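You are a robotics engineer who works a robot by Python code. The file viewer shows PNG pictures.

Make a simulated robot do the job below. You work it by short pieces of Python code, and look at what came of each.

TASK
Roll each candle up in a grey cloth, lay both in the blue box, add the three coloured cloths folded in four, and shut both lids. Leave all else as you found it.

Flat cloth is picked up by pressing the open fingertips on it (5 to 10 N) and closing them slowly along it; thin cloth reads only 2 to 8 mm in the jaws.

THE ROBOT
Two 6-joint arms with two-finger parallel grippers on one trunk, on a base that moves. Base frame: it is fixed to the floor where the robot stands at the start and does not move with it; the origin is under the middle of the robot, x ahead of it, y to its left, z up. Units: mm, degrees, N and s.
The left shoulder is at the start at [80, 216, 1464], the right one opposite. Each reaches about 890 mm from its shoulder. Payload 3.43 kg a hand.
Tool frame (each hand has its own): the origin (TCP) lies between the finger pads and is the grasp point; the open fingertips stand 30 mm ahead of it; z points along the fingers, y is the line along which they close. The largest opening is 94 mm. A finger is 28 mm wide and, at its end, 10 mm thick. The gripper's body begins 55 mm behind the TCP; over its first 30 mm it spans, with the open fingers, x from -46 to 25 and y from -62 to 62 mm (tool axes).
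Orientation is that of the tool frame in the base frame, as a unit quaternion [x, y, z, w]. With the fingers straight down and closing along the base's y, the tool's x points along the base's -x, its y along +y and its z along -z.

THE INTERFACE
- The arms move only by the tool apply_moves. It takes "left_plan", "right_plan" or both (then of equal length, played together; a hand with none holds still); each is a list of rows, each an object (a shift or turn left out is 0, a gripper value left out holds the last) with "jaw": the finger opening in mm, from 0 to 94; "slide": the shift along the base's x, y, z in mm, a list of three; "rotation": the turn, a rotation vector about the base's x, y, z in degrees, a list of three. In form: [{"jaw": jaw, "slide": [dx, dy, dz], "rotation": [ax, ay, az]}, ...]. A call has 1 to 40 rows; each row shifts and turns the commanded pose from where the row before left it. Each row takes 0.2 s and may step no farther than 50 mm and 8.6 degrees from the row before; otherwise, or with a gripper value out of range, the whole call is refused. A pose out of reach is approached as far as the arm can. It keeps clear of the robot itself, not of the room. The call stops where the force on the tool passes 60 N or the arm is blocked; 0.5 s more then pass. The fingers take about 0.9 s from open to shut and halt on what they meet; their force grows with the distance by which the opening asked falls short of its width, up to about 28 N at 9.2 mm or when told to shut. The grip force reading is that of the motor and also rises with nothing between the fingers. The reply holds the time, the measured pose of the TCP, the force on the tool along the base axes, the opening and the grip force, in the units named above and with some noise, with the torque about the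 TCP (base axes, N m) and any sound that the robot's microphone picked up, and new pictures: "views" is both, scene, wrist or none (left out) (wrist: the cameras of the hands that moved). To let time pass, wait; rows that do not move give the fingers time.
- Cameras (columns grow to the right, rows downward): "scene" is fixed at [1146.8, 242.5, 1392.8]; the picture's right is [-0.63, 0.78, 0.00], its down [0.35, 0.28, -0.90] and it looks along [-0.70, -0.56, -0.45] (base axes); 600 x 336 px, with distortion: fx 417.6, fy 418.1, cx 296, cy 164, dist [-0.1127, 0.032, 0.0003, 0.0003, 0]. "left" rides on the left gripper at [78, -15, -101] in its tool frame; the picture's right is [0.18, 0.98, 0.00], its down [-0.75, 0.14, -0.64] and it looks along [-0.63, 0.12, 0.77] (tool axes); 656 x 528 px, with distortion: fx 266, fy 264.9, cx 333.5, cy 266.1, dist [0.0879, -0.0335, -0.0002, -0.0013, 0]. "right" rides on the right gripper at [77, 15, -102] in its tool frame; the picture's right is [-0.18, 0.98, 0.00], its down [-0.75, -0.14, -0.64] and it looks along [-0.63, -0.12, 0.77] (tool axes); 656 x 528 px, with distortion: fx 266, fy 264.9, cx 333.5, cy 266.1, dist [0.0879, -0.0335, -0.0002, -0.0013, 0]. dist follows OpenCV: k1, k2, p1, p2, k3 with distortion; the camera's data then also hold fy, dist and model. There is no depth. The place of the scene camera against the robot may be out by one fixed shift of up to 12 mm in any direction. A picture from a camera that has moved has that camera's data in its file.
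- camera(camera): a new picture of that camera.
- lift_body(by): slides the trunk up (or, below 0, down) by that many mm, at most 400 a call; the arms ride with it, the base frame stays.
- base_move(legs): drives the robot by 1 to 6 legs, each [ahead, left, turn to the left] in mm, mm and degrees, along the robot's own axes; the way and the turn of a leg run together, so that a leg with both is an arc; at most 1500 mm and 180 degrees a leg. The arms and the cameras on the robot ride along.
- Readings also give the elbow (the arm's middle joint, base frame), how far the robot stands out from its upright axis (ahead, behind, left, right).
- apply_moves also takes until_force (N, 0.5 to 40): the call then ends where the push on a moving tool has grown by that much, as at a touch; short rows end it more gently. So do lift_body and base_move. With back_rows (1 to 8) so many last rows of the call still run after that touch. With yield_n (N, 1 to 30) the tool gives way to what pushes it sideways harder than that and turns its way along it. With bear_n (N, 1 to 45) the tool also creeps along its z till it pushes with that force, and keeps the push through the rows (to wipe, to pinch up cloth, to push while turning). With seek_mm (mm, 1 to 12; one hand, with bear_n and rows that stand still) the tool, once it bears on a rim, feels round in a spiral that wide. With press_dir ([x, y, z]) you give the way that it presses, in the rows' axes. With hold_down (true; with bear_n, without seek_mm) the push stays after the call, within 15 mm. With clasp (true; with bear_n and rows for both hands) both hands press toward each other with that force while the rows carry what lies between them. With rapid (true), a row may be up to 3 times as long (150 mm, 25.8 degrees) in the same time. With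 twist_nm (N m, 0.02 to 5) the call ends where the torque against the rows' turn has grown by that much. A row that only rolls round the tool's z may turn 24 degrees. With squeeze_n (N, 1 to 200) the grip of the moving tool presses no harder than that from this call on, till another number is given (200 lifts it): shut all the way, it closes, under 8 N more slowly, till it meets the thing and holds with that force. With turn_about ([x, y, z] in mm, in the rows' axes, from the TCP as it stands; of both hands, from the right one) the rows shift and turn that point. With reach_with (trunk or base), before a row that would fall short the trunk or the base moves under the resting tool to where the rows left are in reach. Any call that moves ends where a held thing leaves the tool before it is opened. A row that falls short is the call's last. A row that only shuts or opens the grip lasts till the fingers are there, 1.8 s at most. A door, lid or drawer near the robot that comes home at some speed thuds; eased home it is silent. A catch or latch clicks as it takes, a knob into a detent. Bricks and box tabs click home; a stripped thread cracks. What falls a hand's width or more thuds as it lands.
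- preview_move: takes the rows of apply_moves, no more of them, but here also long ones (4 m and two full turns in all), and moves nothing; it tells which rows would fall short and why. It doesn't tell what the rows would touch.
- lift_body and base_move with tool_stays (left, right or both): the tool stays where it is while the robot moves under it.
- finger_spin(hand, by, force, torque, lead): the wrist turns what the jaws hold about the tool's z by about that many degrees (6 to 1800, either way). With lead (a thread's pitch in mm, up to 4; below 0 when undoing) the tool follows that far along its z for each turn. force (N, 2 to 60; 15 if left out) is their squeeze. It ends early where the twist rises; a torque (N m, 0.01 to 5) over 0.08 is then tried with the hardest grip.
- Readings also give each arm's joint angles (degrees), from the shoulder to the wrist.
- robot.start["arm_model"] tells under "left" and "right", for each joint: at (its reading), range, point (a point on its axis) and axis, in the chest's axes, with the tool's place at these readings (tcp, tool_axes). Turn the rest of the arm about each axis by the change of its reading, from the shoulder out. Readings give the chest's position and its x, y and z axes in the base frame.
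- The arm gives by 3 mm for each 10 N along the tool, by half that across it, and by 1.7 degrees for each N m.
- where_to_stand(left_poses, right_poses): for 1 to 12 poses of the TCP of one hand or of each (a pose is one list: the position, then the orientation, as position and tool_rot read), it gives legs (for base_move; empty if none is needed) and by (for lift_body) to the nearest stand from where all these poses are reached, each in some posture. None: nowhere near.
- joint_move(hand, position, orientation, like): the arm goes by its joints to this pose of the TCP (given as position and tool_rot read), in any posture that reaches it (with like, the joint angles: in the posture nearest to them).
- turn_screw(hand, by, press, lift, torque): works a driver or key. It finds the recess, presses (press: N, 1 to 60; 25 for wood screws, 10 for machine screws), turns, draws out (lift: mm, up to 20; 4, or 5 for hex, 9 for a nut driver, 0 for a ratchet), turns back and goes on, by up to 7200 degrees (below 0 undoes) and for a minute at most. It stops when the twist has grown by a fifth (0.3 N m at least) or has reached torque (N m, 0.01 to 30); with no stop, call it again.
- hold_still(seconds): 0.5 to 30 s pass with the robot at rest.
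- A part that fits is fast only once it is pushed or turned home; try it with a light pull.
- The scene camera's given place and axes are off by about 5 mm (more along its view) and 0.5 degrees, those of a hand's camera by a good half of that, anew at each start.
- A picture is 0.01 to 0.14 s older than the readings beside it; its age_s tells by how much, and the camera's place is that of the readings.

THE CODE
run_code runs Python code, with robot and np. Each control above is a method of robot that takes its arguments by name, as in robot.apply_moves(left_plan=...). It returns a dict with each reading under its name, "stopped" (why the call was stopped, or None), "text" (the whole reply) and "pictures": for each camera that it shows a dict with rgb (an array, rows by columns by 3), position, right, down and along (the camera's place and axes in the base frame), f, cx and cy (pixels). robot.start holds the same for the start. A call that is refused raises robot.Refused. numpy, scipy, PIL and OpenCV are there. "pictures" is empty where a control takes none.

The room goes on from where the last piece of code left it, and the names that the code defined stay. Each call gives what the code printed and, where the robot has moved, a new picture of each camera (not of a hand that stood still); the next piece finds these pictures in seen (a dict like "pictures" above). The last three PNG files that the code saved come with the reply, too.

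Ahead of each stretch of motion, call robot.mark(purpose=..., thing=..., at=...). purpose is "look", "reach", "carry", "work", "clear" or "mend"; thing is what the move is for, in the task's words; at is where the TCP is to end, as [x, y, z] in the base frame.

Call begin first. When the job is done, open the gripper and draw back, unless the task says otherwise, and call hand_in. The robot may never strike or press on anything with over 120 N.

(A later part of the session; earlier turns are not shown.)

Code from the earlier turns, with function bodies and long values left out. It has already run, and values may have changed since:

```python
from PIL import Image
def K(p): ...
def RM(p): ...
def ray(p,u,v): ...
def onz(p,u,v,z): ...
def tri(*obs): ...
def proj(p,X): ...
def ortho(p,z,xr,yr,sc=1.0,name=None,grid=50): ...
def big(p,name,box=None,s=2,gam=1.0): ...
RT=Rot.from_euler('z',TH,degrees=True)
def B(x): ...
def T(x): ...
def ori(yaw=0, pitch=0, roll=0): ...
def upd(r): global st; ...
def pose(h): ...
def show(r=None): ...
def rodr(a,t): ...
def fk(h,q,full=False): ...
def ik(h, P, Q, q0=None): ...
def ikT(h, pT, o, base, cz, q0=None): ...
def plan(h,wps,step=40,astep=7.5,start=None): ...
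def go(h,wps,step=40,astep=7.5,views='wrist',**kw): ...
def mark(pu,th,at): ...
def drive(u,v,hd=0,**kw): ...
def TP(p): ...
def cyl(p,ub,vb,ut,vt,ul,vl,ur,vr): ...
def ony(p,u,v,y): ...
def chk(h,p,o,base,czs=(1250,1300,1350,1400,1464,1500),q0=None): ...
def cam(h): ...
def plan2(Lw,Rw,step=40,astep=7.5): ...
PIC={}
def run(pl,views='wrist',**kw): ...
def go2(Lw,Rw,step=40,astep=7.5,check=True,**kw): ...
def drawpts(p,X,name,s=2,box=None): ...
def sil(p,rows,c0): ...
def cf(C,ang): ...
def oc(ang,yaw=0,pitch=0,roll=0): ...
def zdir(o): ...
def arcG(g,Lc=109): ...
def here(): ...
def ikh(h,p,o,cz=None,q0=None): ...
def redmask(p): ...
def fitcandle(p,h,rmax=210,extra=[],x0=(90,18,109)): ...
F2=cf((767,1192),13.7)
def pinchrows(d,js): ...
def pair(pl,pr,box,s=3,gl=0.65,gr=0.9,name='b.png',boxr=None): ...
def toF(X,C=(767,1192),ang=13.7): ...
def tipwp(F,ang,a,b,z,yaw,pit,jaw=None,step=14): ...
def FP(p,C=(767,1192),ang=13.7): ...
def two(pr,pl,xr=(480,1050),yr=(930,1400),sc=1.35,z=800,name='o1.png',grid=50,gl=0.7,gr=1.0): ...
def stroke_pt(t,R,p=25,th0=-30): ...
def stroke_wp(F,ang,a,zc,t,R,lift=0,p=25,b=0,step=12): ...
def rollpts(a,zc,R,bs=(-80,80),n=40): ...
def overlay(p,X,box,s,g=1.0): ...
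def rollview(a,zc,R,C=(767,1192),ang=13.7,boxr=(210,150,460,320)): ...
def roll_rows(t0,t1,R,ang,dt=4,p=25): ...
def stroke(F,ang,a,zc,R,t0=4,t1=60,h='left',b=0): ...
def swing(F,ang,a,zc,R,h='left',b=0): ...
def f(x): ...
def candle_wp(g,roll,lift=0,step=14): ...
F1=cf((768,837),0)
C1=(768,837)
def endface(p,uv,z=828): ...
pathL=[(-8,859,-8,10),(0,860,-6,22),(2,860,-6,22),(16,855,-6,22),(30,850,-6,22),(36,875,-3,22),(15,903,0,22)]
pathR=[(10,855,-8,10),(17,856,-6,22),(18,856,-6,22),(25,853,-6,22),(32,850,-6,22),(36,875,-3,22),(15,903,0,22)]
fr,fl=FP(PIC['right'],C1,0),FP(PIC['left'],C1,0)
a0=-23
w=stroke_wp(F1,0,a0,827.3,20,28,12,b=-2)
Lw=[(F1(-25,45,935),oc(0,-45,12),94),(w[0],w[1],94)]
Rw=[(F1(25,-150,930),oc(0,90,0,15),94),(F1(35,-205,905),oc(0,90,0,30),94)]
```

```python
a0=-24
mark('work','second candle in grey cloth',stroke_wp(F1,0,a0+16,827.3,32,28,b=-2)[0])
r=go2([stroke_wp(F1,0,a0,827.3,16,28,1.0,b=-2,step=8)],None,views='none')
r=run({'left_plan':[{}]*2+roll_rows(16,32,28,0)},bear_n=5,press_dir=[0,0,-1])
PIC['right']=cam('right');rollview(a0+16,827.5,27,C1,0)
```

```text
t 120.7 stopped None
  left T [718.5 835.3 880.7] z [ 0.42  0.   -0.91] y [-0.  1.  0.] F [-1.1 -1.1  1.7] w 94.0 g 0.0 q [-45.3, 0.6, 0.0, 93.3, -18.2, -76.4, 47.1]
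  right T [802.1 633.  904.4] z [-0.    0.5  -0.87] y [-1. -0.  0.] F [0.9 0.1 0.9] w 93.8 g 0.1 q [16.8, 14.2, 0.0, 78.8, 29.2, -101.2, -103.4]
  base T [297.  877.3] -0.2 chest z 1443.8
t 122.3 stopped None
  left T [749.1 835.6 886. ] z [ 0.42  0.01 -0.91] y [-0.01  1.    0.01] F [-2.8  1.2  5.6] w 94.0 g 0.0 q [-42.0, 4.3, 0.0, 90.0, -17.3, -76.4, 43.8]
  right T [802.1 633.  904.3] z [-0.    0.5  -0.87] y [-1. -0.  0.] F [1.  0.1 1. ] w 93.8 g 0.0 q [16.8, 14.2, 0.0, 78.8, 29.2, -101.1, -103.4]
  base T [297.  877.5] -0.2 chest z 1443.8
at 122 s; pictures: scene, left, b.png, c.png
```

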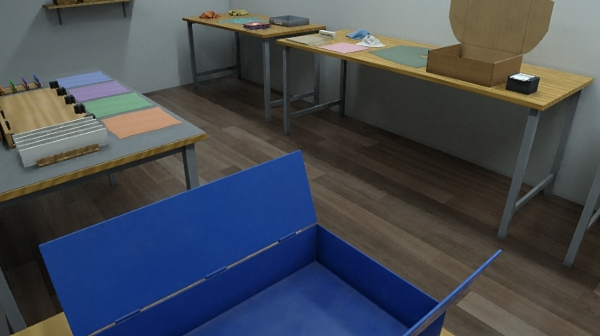

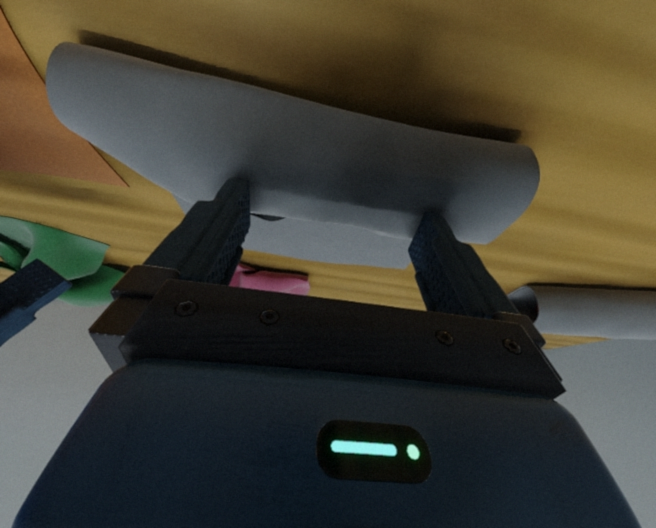

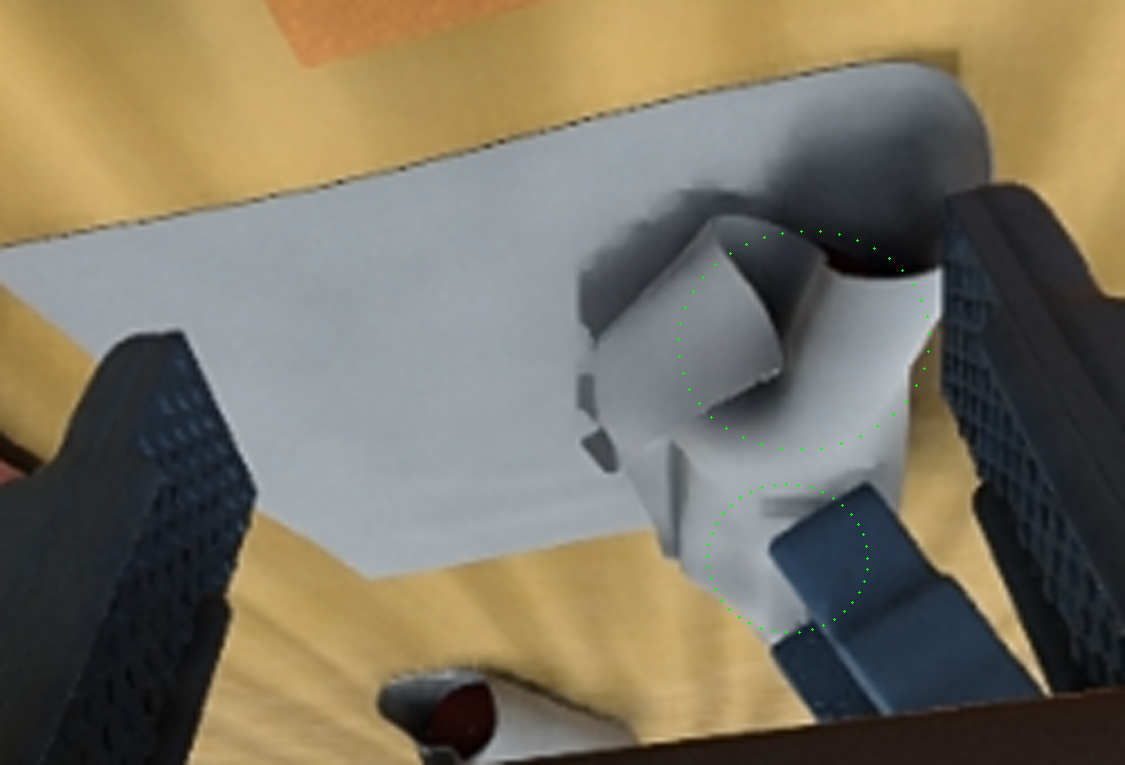

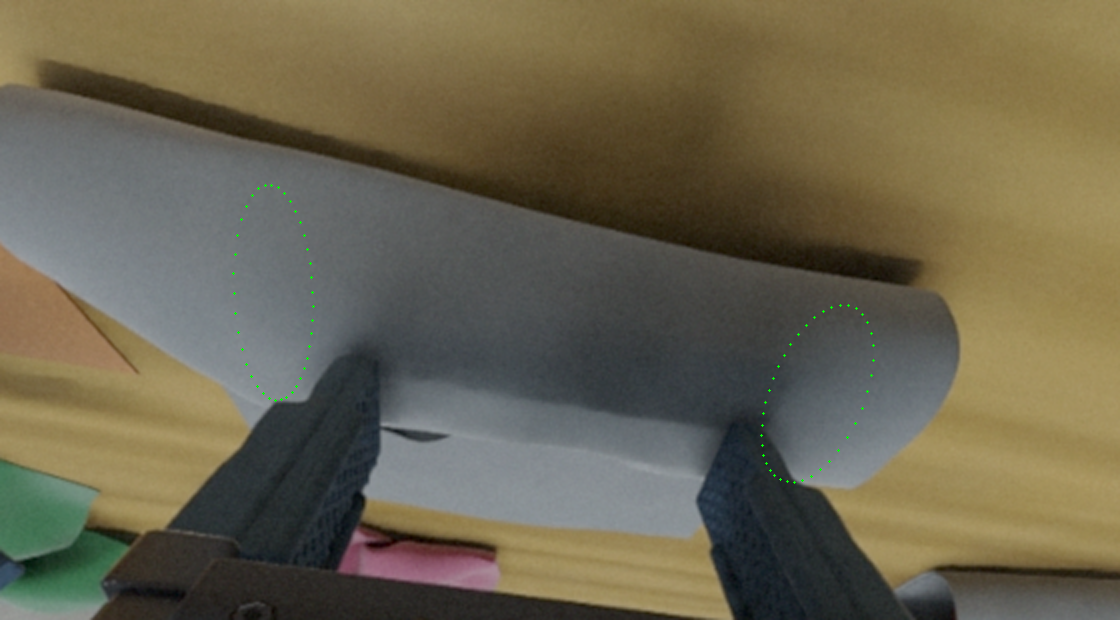

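```python
mark('work','second candle in grey cloth',stroke_wp(F1,0,a0+34,827.3,50,28,b=-2)[0])
r=run({'left_plan':roll_rows(32,50,28,0)},bear_n=5,press_dir=[0,0,-1])
PIC['right']=cam('right');rollview(a0+34,827.5,27,C1,0)
```

```text
t 123.8 stopped None
  left T [784.8 835.4 887.3] z [ 0.42 -0.01 -0.91] y [-0.    1.   -0.01] F [-2.7  1.6  3.1] w 93.8 g 0.1 q [-38.4, 8.5, 0.0, 85.1, -15.5, -74.0, 40.5]
  right T [802.  633.1 904.5] z [-0.    0.5  -0.87] y [-1. -0.  0.] F [1.  0.2 0.9] w 93.8 g 0.0 q [16.8, 14.2, 0.0, 78.9, 29.2, -101.2, -103.4]
  base T [297.1 877.4] -0.2 chest z 1443.8
at 125 s; pictures: scene, left, b.png, c.png
```

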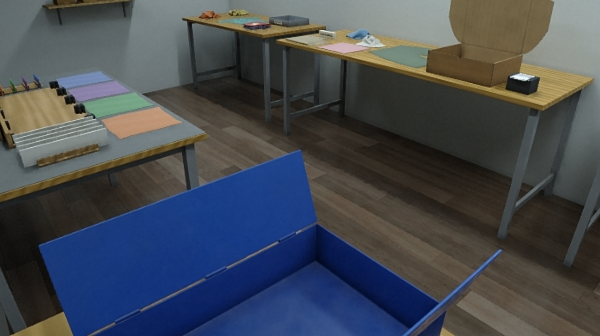

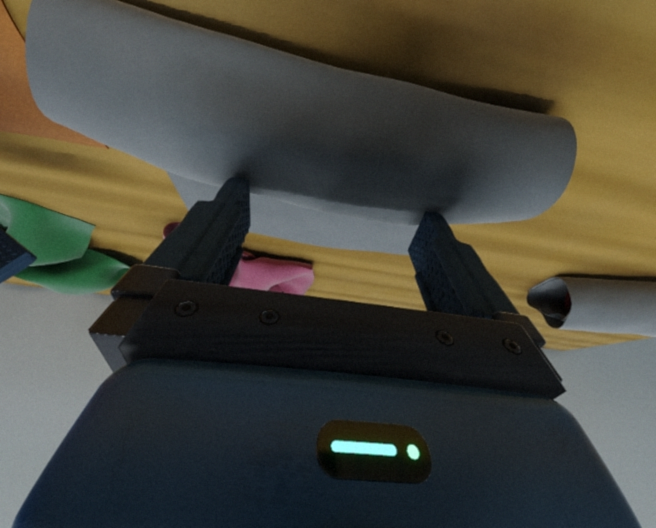

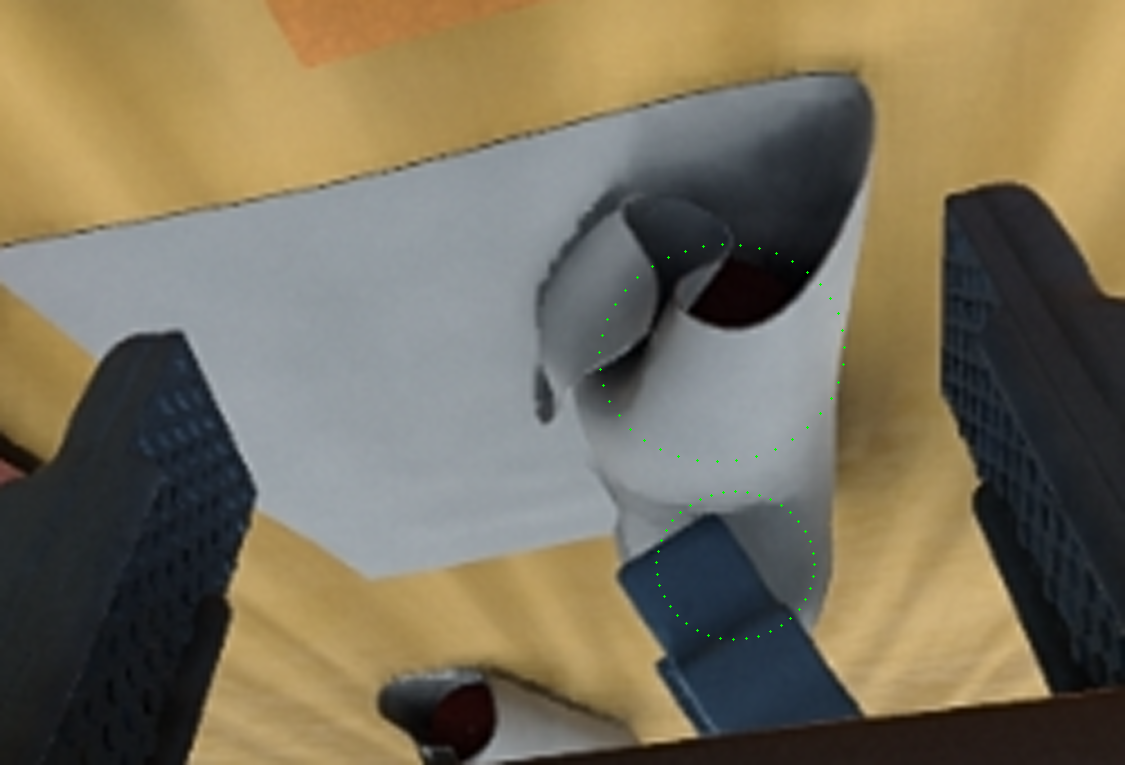

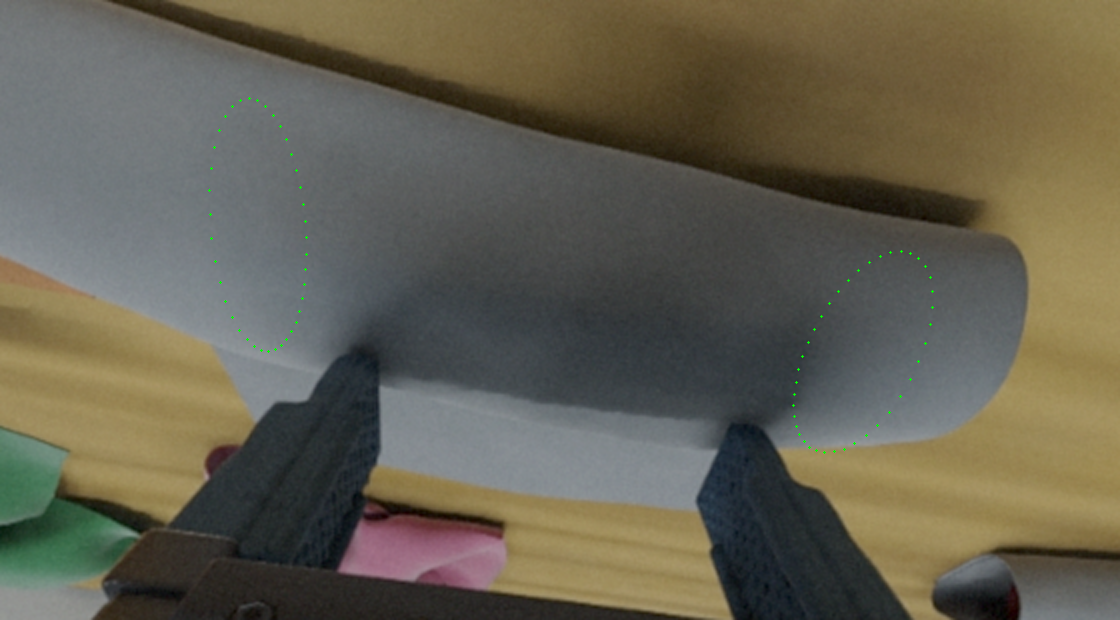

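```python
r=run({'left_plan':roll_rows(50,62,28,0)},bear_n=5,press_dir=[0,0,-1],views='none')
swing(F1,0,18,828,28.5,b=-2)
PIC['right']=cam('right');rollview(18,827.5,27,C1,0)
```

```text
t 130.5 stopped None
  left T [807.5 835.4 883.4] z [ 0.42 -0.   -0.91] y [-0.    1.   -0.01] F [-1.  -0.9  4.2] w 94.0 g 0.0 q [-36.5, 11.4, 0.0, 80.5, -15.0, -71.9, 39.1]
  right T [802.2 632.9 904.3] z [-0.    0.5  -0.87] y [-1. -0.  0.] F [0.9 0.1 0.9] w 93.8 g 0.1 q [16.8, 14.2, 0.0, 78.9, 29.2, -101.2, -103.4]
  base T [297.1 877.4] -0.2 chest z 1443.7
t 132.1 stopped None
  left T [749.5 834.7 886.3] z [ 0.42  0.01 -0.91] y [-0.    1.    0.01] F [-0.8 -1.  -0.1] w 94.0 g 0.1 q [-42.0, 4.3, 0.0, 90.0, -17.2, -76.3, 43.8]
  right T [802.4 632.9 904.3] z [-0.    0.5  -0.87] y [-1. -0.  0.] F [ 0.8 -0.   0.5] w 93.8 g 0.1 q [16.8, 14.3, 0.0, 78.9, 29.2, -101.2, -103.4]
  base T [297.1 877.4] -0.2 chest z 1443.8
at 132 s; pictures: scene, left, b.png, c.png
```

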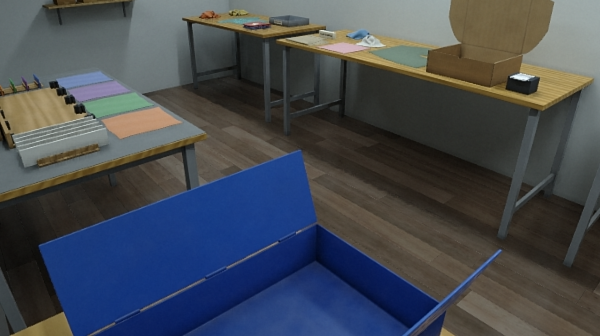

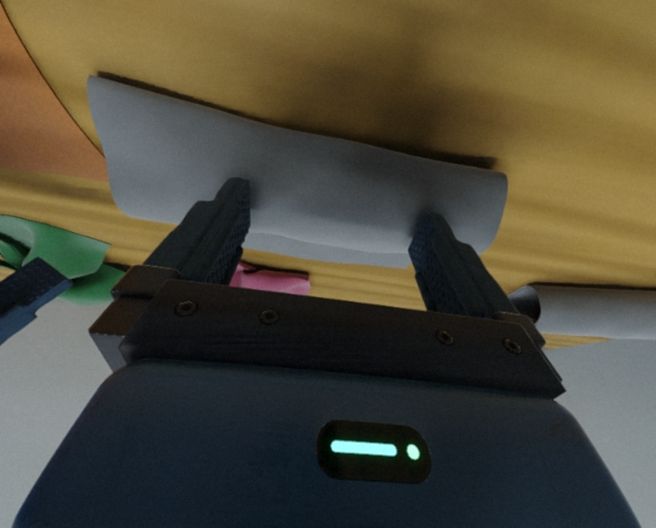

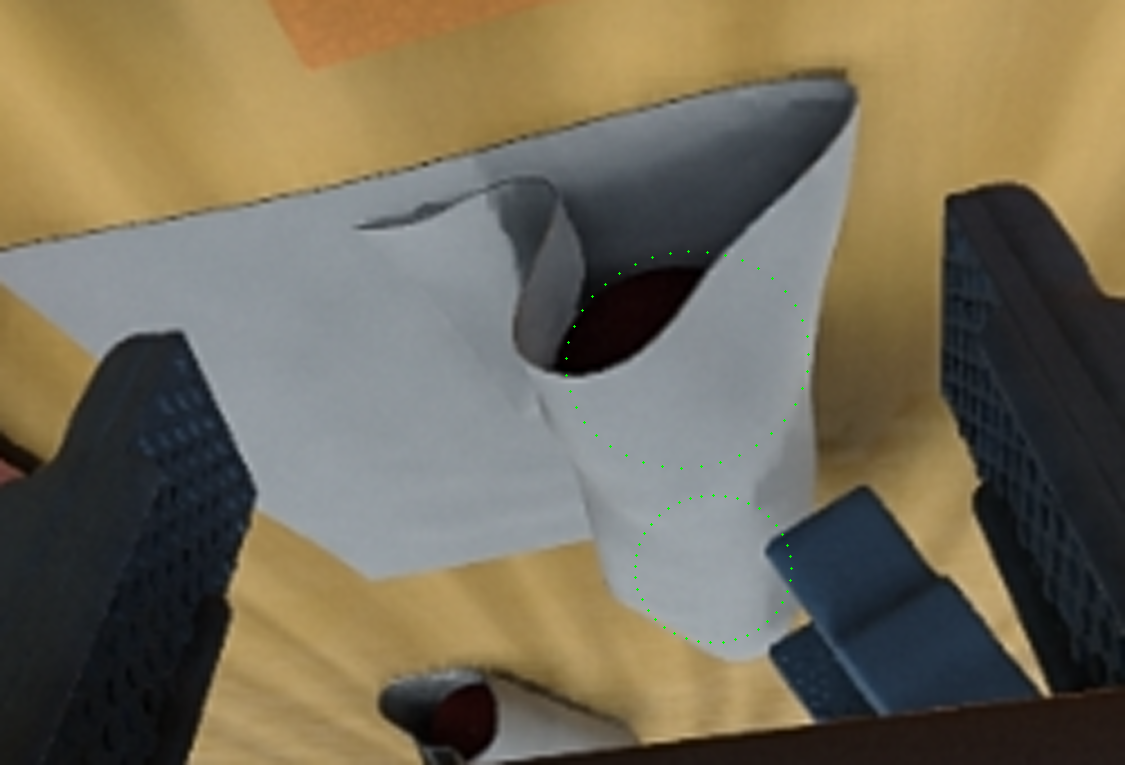

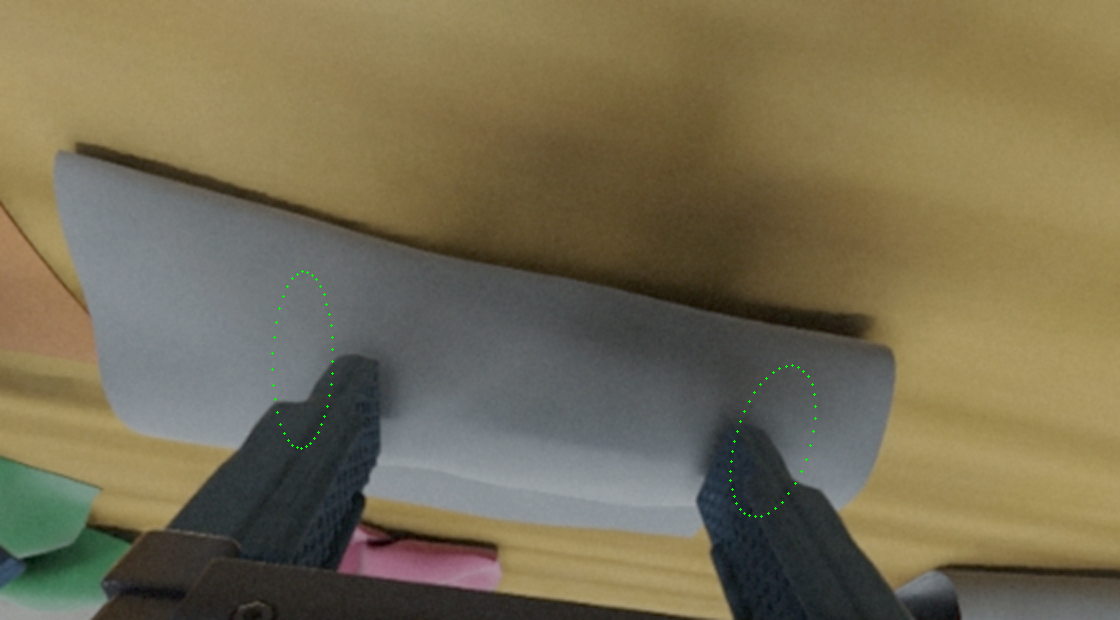

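```python
stroke(F1,0,21,828,28.5,b=-2)
swing(F1,0,78,828.5,29,b=-2)
PIC['right']=cam('right');rollview(78,828,27,C1,0)
```

```text
t 136.3 stopped None
  left T [861.7 835.  883.4] z [ 0.43 -0.   -0.9 ] y [ 0.  1. -0.] F [-1.3  1.3  3.1] w 93.9 g 0.1 q [-32.7, 19.2, 0.0, 69.4, -14.4, -67.6, 35.7]
  right T [802.4 633.  904.3] z [-0.    0.5  -0.87] y [-1. -0.  0.] F [0.8 0.3 0.2] w 93.8 g 0.1 q [16.8, 14.2, 0.0, 78.9, 29.2, -101.2, -103.4]
  base T [297.1 877.4] -0.2 chest z 1443.8
z off [ 0.6 -0.  -1.2]
t 137.9 stopped None
  left T [809.1 835.1 888. ] z [ 0.43 -0.   -0.9 ] y [ 0.01  1.   -0.  ] F [-0.8 -0.7 -0.2] w 94.0 g 0.0 q [-36.6, 11.5, 0.0, 81.1, -15.4, -72.5, 38.5]
  right T [802.3 632.9 904.4] z [-0.    0.5  -0.87] y [-1. -0.  0.] F [1.4 0.2 0.9] w 93.8 g 0.0 q [16.8, 14.3, 0.0, 78.9, 29.2, -101.2, -103.4]
  base T [297.1 877.4] -0.2 chest z 1443.8
at 138 s; pictures: scene, left, b.png, c.png
```

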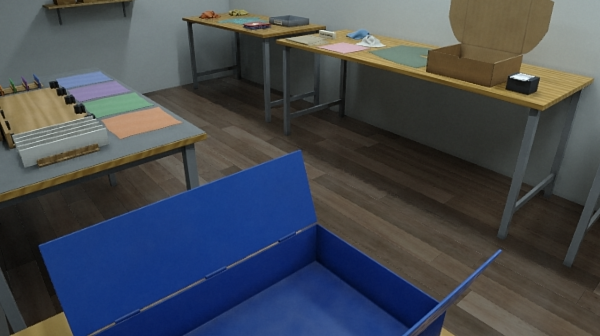

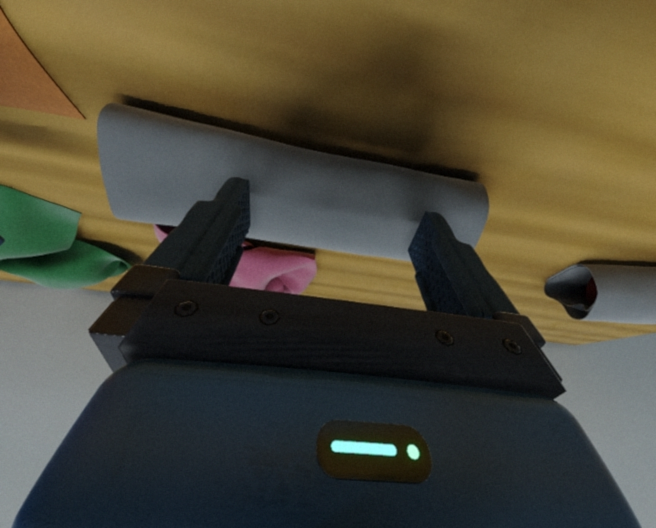

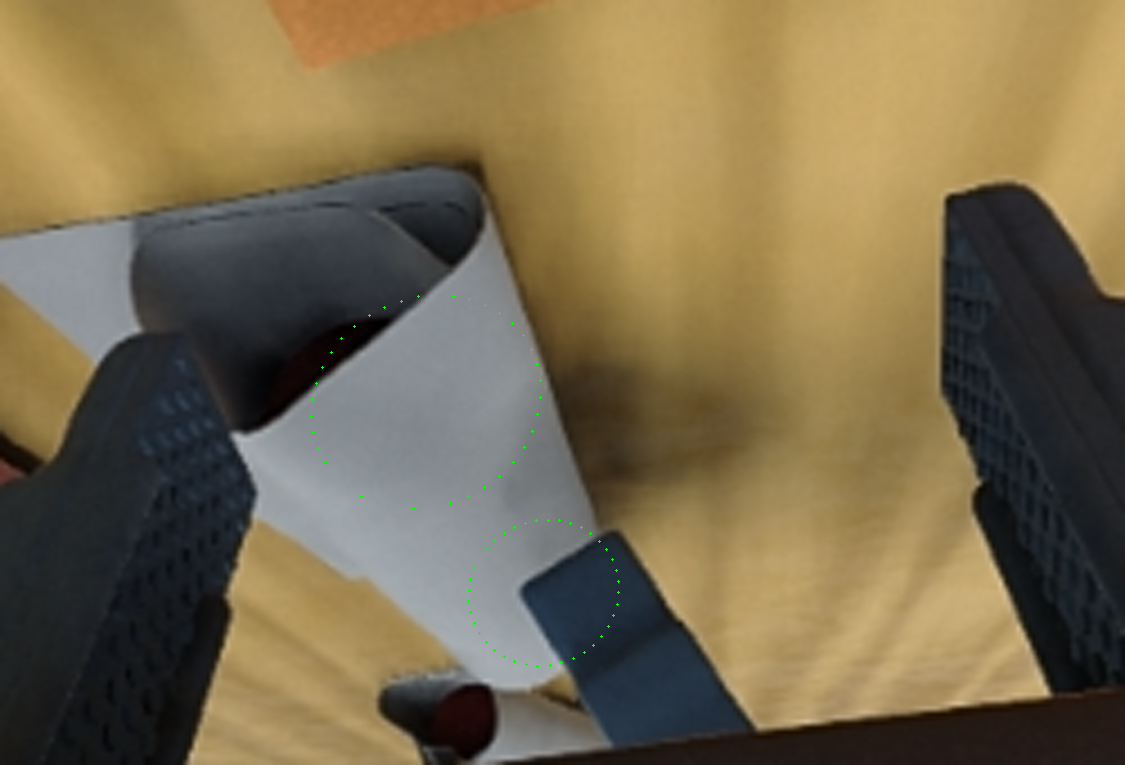

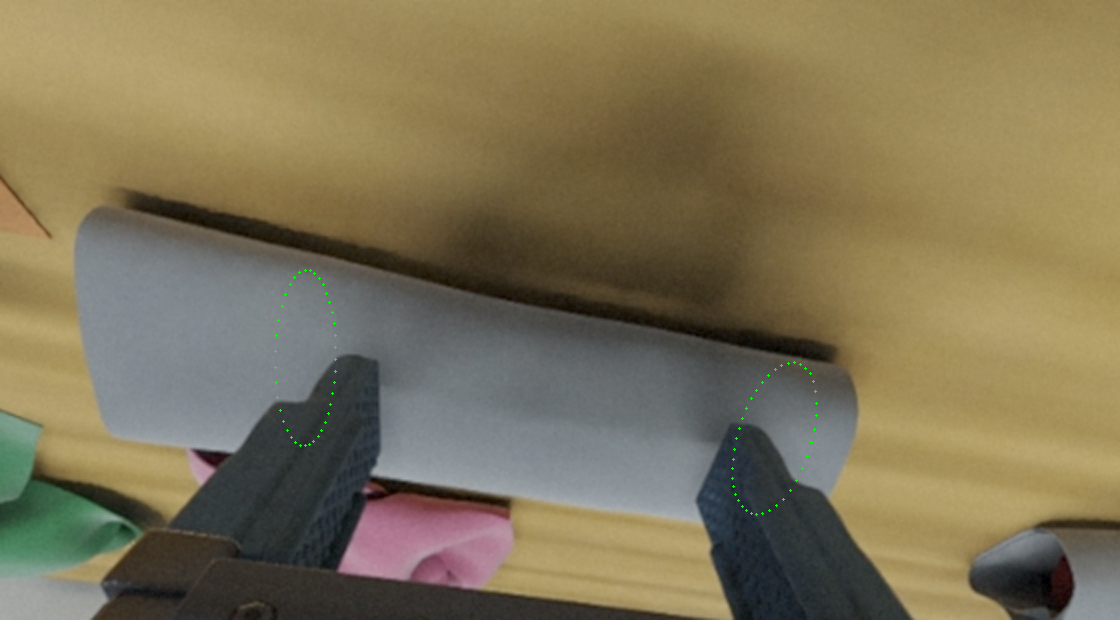

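```python
stroke(F1,0,87,828.5,29,t0=4,t1=50,b=-2)
p_=T(pose('left')[0])
mark('clear','second candle in grey cloth',p_+[0,10,45])
r=go2([(p_+[5,0,10],None,None,10),(p_+[0,10,45],None,None,25)],None)
PIC['right']=cam('right');rollview(133,828,27,C1,0,boxr=(130,150,380,320))
```

```text
t 141.6 stopped None
  left T [909.1 834.4 888. ] z [ 0.42  0.   -0.91] y [-0.  1.  0.] F [-0.6  0.5  6.9] w 94.0 g 0.2 q [-30.0, 27.4, 0.0, 57.4, -13.9, -63.5, 34.3]
  right T [802.  633.  904.5] z [-0.    0.5  -0.87] y [-1. -0.  0.] F [1.5 0.  0.6] w 93.8 g 0.0 q [16.8, 14.2, 0.0, 78.9, 29.2, -101.2, -103.4]
  base T [297.1 877.4] -0.2 chest z 1443.8
z off [ 1.3 -0.6 -1.8]
t 143.8 stopped None
  left T [908.2 844.9 929.5] z [ 0.42  0.01 -0.91] y [-0.    1.    0.01] F [-1.1 -0.2  0.3] w 94.0 g 0.1 q [-29.0, 25.3, 0.0, 68.4, -12.8, -72.3, 30.9]
  right T [802.4 633.  904.3] z [-0.    0.5  -0.87] y [-1. -0.  0.] F [1.8 0.2 0.1] w 93.8 g 0.0 q [16.8, 14.3, 0.0, 78.9, 29.2, -101.2, -103.4]
  base T [296.9 877.4] -0.2 chest z 1443.8
at 144 s; pictures: scene, left, b.png, c.png
```

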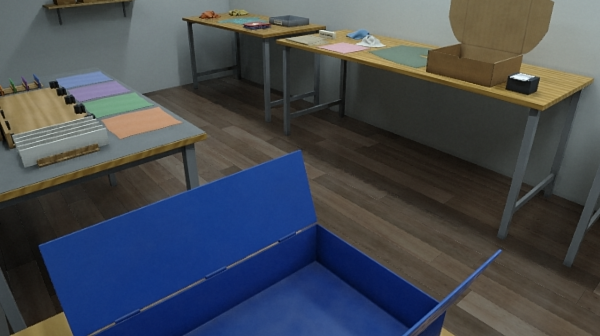

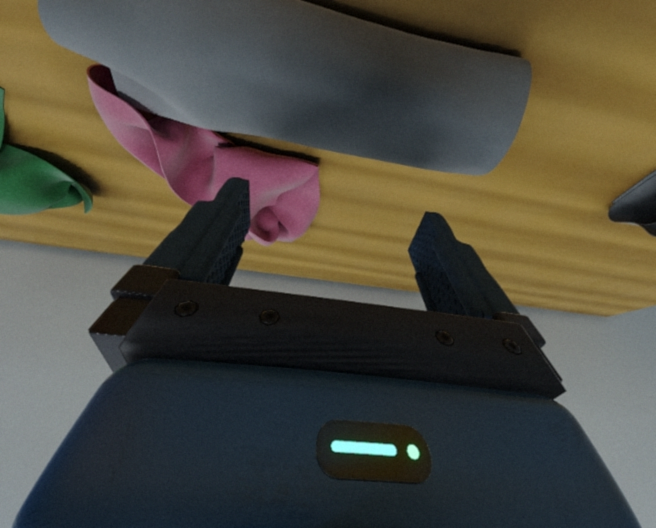

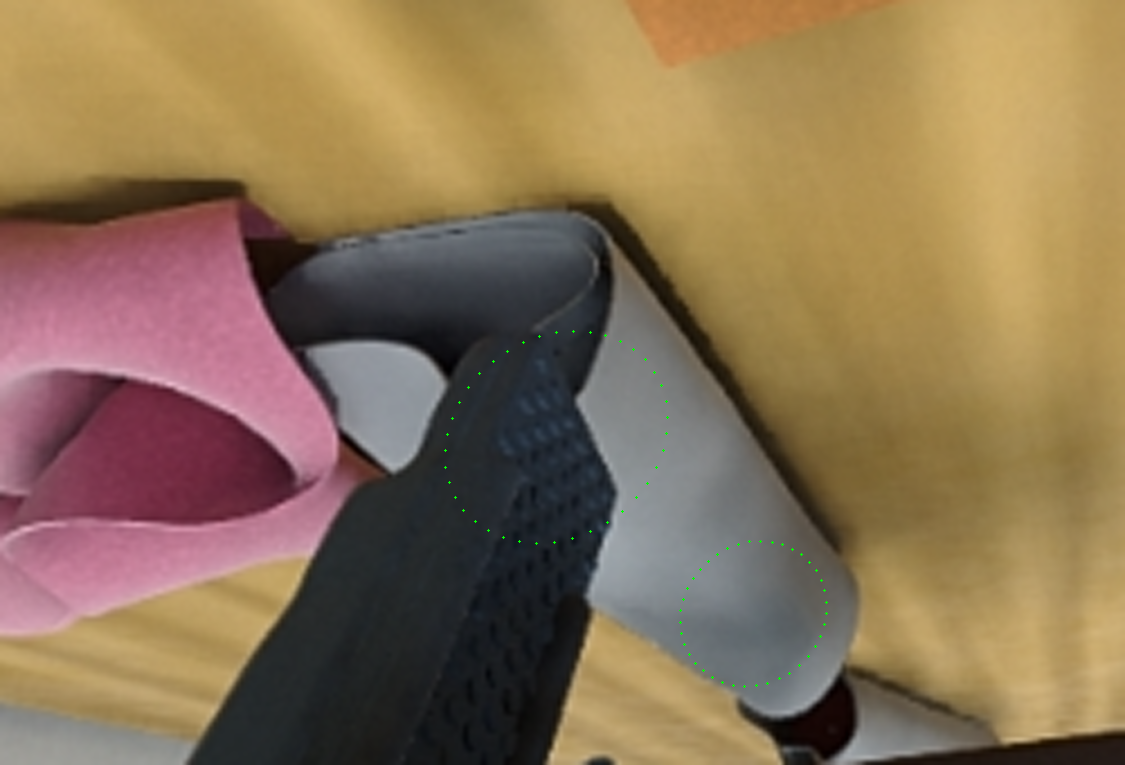

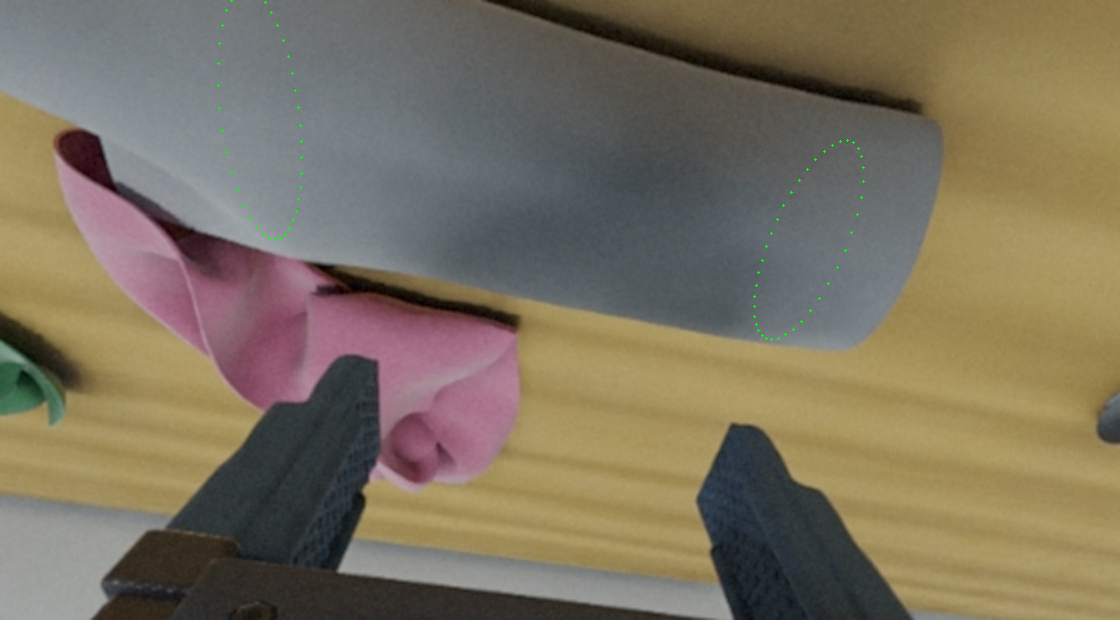

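```python
oLr=oc(13.7,90);oRr=ori(90)
pL=F2(151,0,945);pR=F1(136,-2,945)
print(ikh('left',pL,oLr,q0=[0,20,0,60,0,-90,100]),ikh('right',pR,oRr),ikh('left',pL-[0,0,103],oLr,1341,q0=[0,20,0,60,0,-90,100]),ikh('right',pR-[0,0,103],oRr,1341))
Lw=[([905,1050,950],oc(5,45,12),None),(pL,oLr,94)]
Rw=[([840,700,940],oc(0,90,0,18),None),(pR,oRr,94)]
mark('reach','rolled candles',pL)
r=go2(Lw,Rw,astep=8)
pr,pl=PIC['right'],PIC['left']
fr,fl=FP(pr,C1,0),FP(pl)
two(fr,fl,(40,260),(-160,160),2.1,z=835,grid=25)
```

```text
(array([ 14.3,  34.1,   0. ,  60. ,  -0. , -94. ,  89.6]), 0.0) (array([-18.4,  34.7,   0. ,  58.9,   0. , -93.6, -71.8]), 0.0) (array([ 14.3,  34.1,   0. ,  59.9,  -0. , -94. ,  89.6]), 0.0) (array([-18.4,  34.7,   0. ,  58.9,   0. , -93.6, -71.8]), 0.0)
t 147.2 stopped None
  left T [ 913.8 1228.2  944.7] z [ 0. -0. -1.] y [-0.97 -0.24  0.  ] F [-0.3 -0.2  0.5] w 94.0 g 0.1 q [14.6, 33.9, 0.0, 60.2, 0.2, -94.2, 89.3]
  right T [904.1 834.8 945.1] z [-0. -0. -1.] y [-1.  0.  0.] F [ 0.9 -1.5  0.8] w 93.8 g 0.0 q [-18.6, 34.5, 0.0, 59.3, 0.0, -93.9, -71.6]
  base T [296.9 877.4] -0.2 chest z 1443.8
at 147 s; pictures: scene, right, left, o1.png
```

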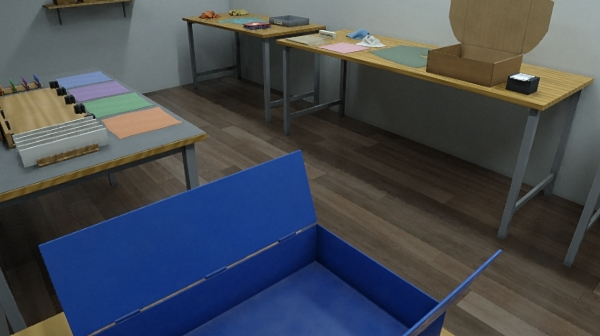

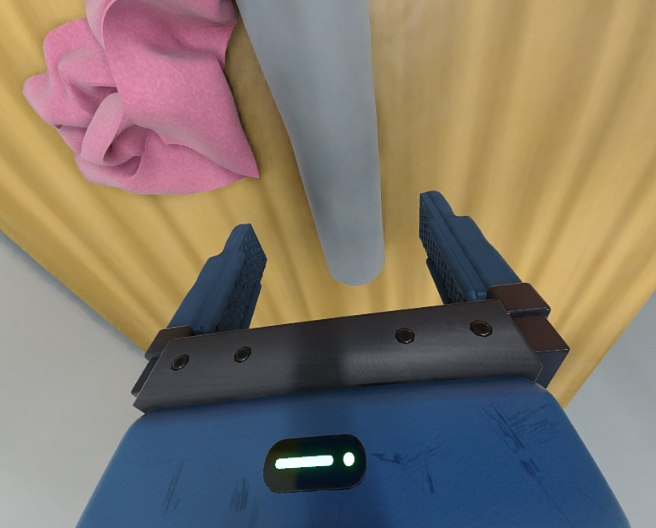

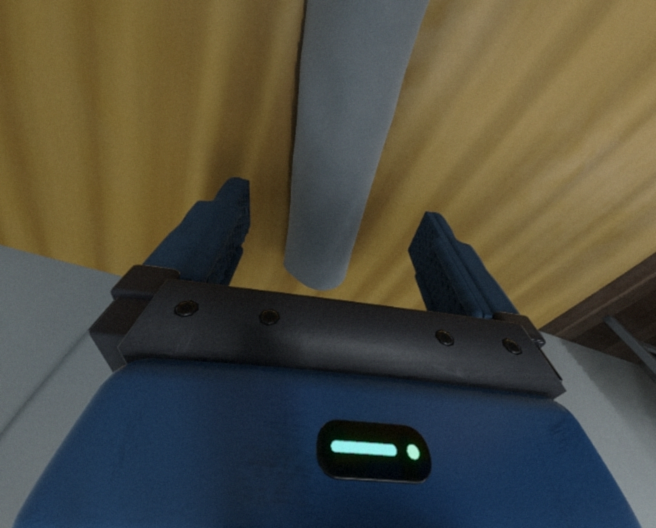

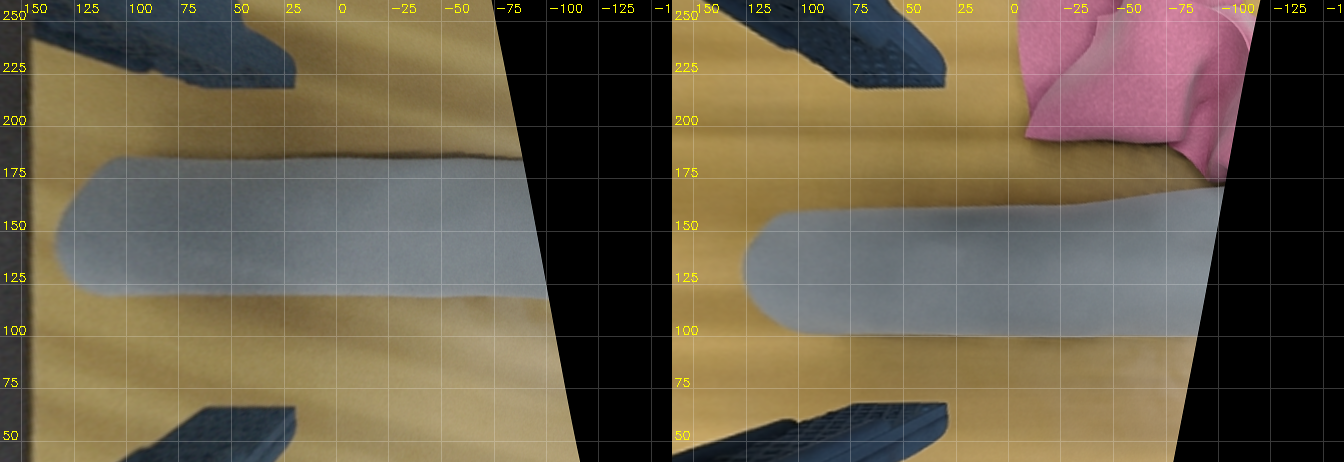

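```python
mark('reach','rolled candles',F2(149,1,842))
r=upd(robot.lift_body(by=-80)); show(r)
r=go2([(F2(149,1.5,842),oLr,None,12),(None,None,66),(None,None,0)],[(F1(130,1,842),oRr,None,12),(None,None,66),(None,None,0)])
```

```text
t 148.7 stopped None
  left T [ 914.3 1228.1  865.4] z [ 0. -0. -1.] y [-0.97 -0.24 -0.  ] F [-0.7 -0.4  0.2] w 94.0 g 0.1 q [14.6, 33.8, 0.0, 60.6, 0.2, -94.4, 89.3]
  right T [904.6 835.2 865.8] z [ 0.  0. -1.] y [-1.  0.  0.] F [ 0.6 -1.1  0. ] w 93.8 g 0.1 q [-18.6, 34.5, 0.0, 59.5, 0.0, -94.1, -71.7]
  base T [297.1 877.4] -0.2 chest z 1363.3
t 152.0 stopped None
  left T [ 910.2 1228.6  841.1] z [ 0.  0. -1.] y [-0.97 -0.24 -0.  ] F [-1.3 -1.3  1.4] w 56.1 g 27.9 q [14.6, 33.3, 0.0, 57.1, -0.1, -90.2, 89.2]
  right T [897.5 838.1 841.5] z [-0. -0. -1.] y [-1. -0.  0.] F [ 0.3 -0.4  1.2] w 57.4 g 28.5 q [-19.1, 33.8, 0.0, 56.4, 0.0, -90.3, -71.2]
  base T [296.9 877.4] -0.2 chest z 1363.3
at 152 s; pictures: scene, right, left
```

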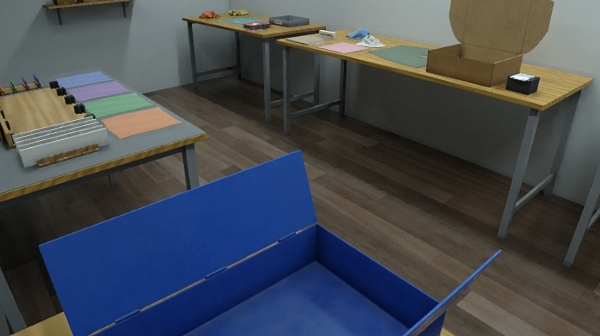

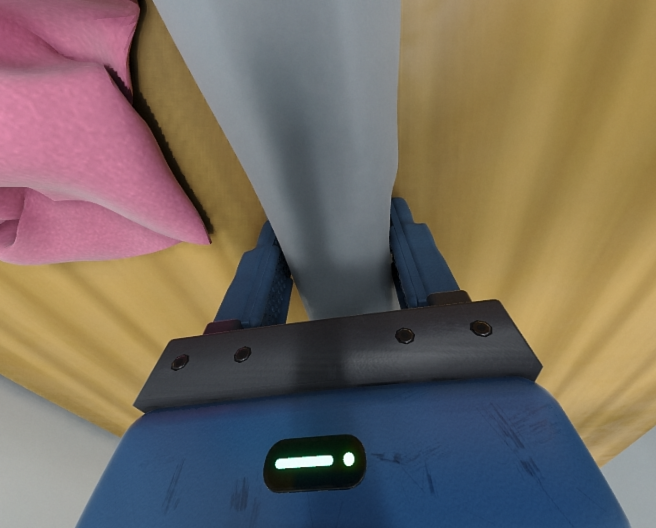

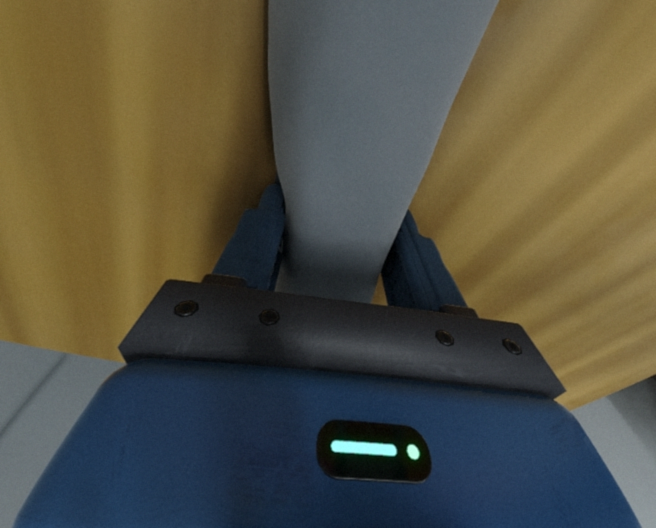

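```python
mark('carry','rolled candles',[950,188,845])
r=go2([(F2(143,1.5,852),oLr,None,8),(F2(115,1.5,870),oLr,None,14),(F2(100,-10,925),oLr,None,20)],[(F1(124,1,852),oRr,None,8),(F1(96,1,870),oRr,None,14),(F1(85,1,925),oRr,None,20)])
```

```text
t 154.1 stopped None
  left T [ 866.7 1206.1  924.5] z [-0. -0. -1.] y [-0.97 -0.24  0.  ] F [-0.9  0.3 -2.8] w 55.9 g 27.9 q [13.4, 25.7, 0.0, 84.9, 0.0, -110.7, 90.8]
  right T [853.6 838.2 924.8] z [-0. -0. -1.] y [-1.  0.  0.] F [ 0.2 -1.5 -2.8] w 57.4 g 27.8 q [-20.7, 26.9, 0.0, 83.0, 0.0, -110.1, -69.5]
  base T [297.  877.3] -0.2 chest z 1363.2
at 155 s; pictures: scene, right, left
```

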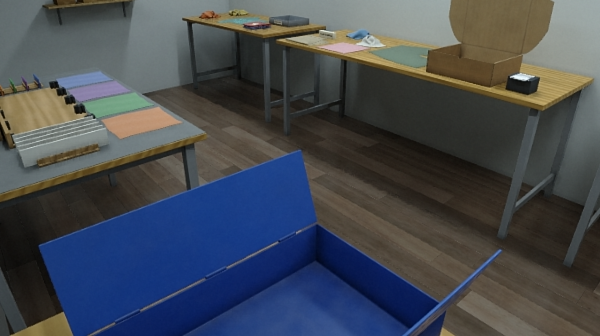

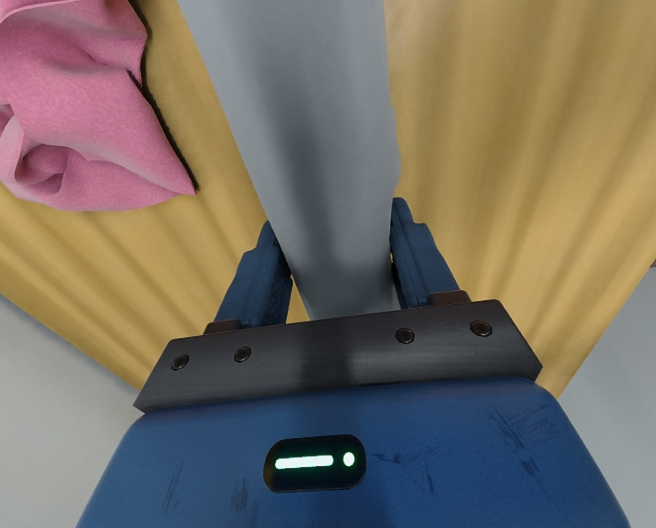

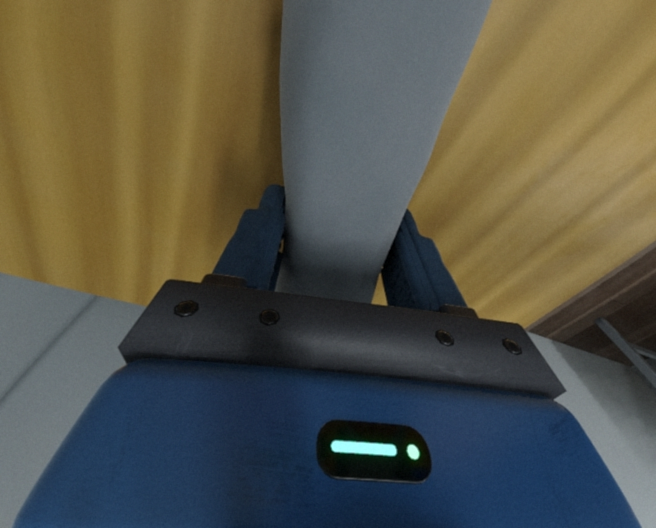

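```python
r=upd(robot.lift_body(by=140)); show(r)
for pit,u,z in((15,930,1160),(10,940,1155),(0,975,1150)): print(ikh('left',[u,877+68,z],ori(0,pit)))
Lw=[([890,1090,1110],oc(7,45,8),None),([935,877+68,1158],ori(0,12),None)]
Rw=[([885,820,1110],oc(0,45,8),None),([935,877-68,1158],ori(0,12),None)]
r=go2(Lw,Rw,step=25,astep=6)
```

```text
t 158.2 stopped None
  left T [ 867.4 1206.4 1063.3] z [-0. -0. -1.] y [-0.97 -0.24  0.  ] F [-0.4 -0.5 -3.3] w 55.9 g 27.4 q [13.4, 25.7, 0.0, 84.6, 0.0, -110.4, 90.8]
  right T [ 853.1  838.  1063.2] z [-0. -0. -1.] y [-1.  0.  0.] F [ 1.1  0.3 -1.5] w 57.4 g 27.6 q [-20.7, 26.7, 0.0, 83.0, 0.0, -109.8, -69.5]
  base T [296.9 877.4] -0.2 chest z 1503.8
(array([ -16.3,   33.6,    0. ,   88.1,   -4.4, -107.2,   14.6]), 0.0)
(array([ -15.5,   37.5,    0. ,   80.7,   -2.8, -108.6,   14.5]), 0.0)
(array([ -13.7,   49.9,    0. ,   56.9,    0. , -106.8,   13.9]), 0.0)
t 163.9 stopped None
  left T [ 933.8  944.4 1158.9] z [ 0.2  -0.   -0.98] y [-0.  1. -0.] F [-1.5  1.  -3.4] w 55.6 g 26.7 q [-15.8, 35.4, 0.0, 85.3, -3.4, -109.2, 14.7]
  right T [ 934.4  809.1 1159.9] z [ 0.2  -0.01 -0.98] y [ 0.    1.   -0.01] F [ 1.1 -0.5 -2.5] w 57.4 g 27.7 q [-16.5, 36.0, 0.0, 84.4, -4.0, -109.2, 14.6]
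  base T [297.1 877.4] -0.2 chest z 1503.8
at 165 s; pictures: scene, right, left
```

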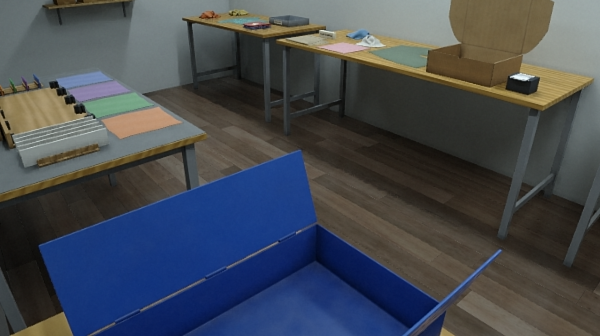

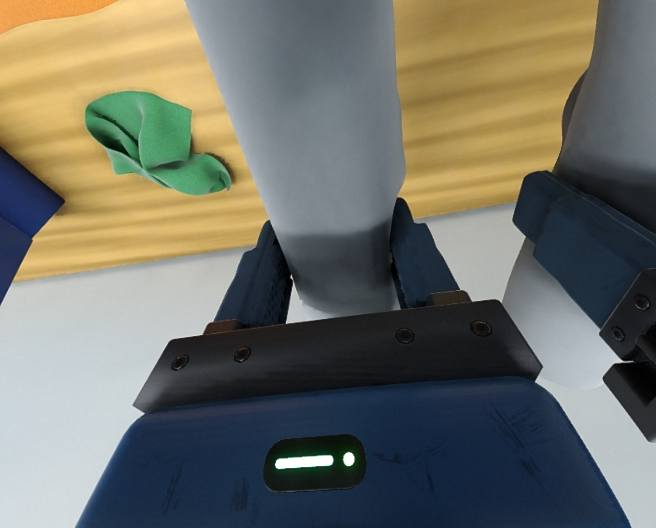

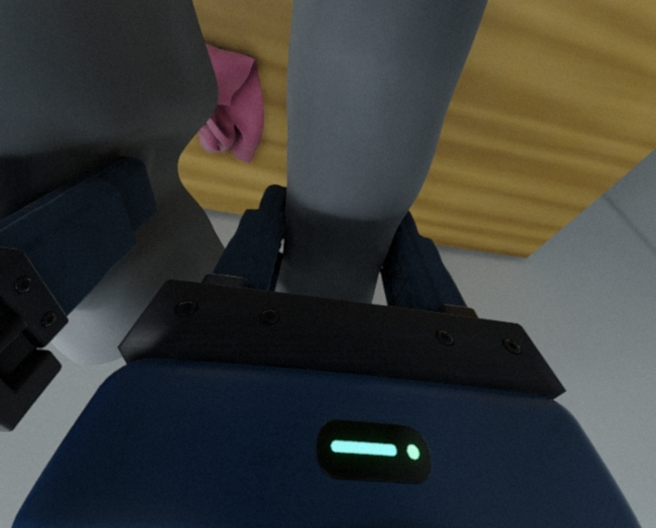

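```python
pl=PIC['left'];pr=PIC['right']
for uv in((192,0),(205,50),(217,98),(178,170),(200,210),(222,245)):
    o,d=ray(pl,*uv); print(uv,(o+d*(840-o[1])/d[1]).round())
GRN_r0=pr; PNK_l0=pl
for pit,u,z in((8,965,1180),(10,955,1180),(12,945,1185)): print(ikh('left',[u,877+68,z],ori(0,pit)))
```

```text
(192, 0) [ 889.  840. 1007.]
(205, 50) [917. 840. 998.]
(217, 98) [951. 840. 989.]
(178, 170) [ 961.  840. 1082.]
(200, 210) [1007.  840. 1069.]
(222, 245) [1079.  840. 1043.]
(array([ -14.6,   44.2,    0. ,   73.1,   -2.2, -109.6,   13.9]), 0.0)
(array([ -15.1,   41.4,    0. ,   78.3,   -2.8, -110. ,   14.1]), 0.0)
(array([ -15.5,   39.1,    0. ,   83.3,   -3.5, -110.8,   14.2]), 0.0)
at 165 s; pictures: none, as the robot has not moved
```

```python
def toolpts(h,X):
    P,Q=pose(h);return T(P)+np.array(X,float)@(RT.inv()*Q).as_matrix().T
t=np.linspace(0,2*np.pi,30)
cyl=np.vstack([np.c_[np.full(30,x),29*np.cos(t),12+29*np.sin(t)] for x in(-120,-80,0,80,120)])
tail=np.array([[x,29,12+d] for x in np.arange(-120,121,8) for d in(75,150)])
X=np.vstack([toolpts('right',cyl),toolpts('right',tail)])
Image.fromarray(overlay(pl,X,(0,0,400,440),2.5,0.6)).save('b.png')
X=np.vstack([toolpts('left',cyl),toolpts('left',tail),toolpts('right',tail)])
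Image.fromarray(overlay(pr,X,(256,0,656,440),2.5,0.9)).save('c.png')
```

```text
at 165 s; pictures: b.png, c.png
```

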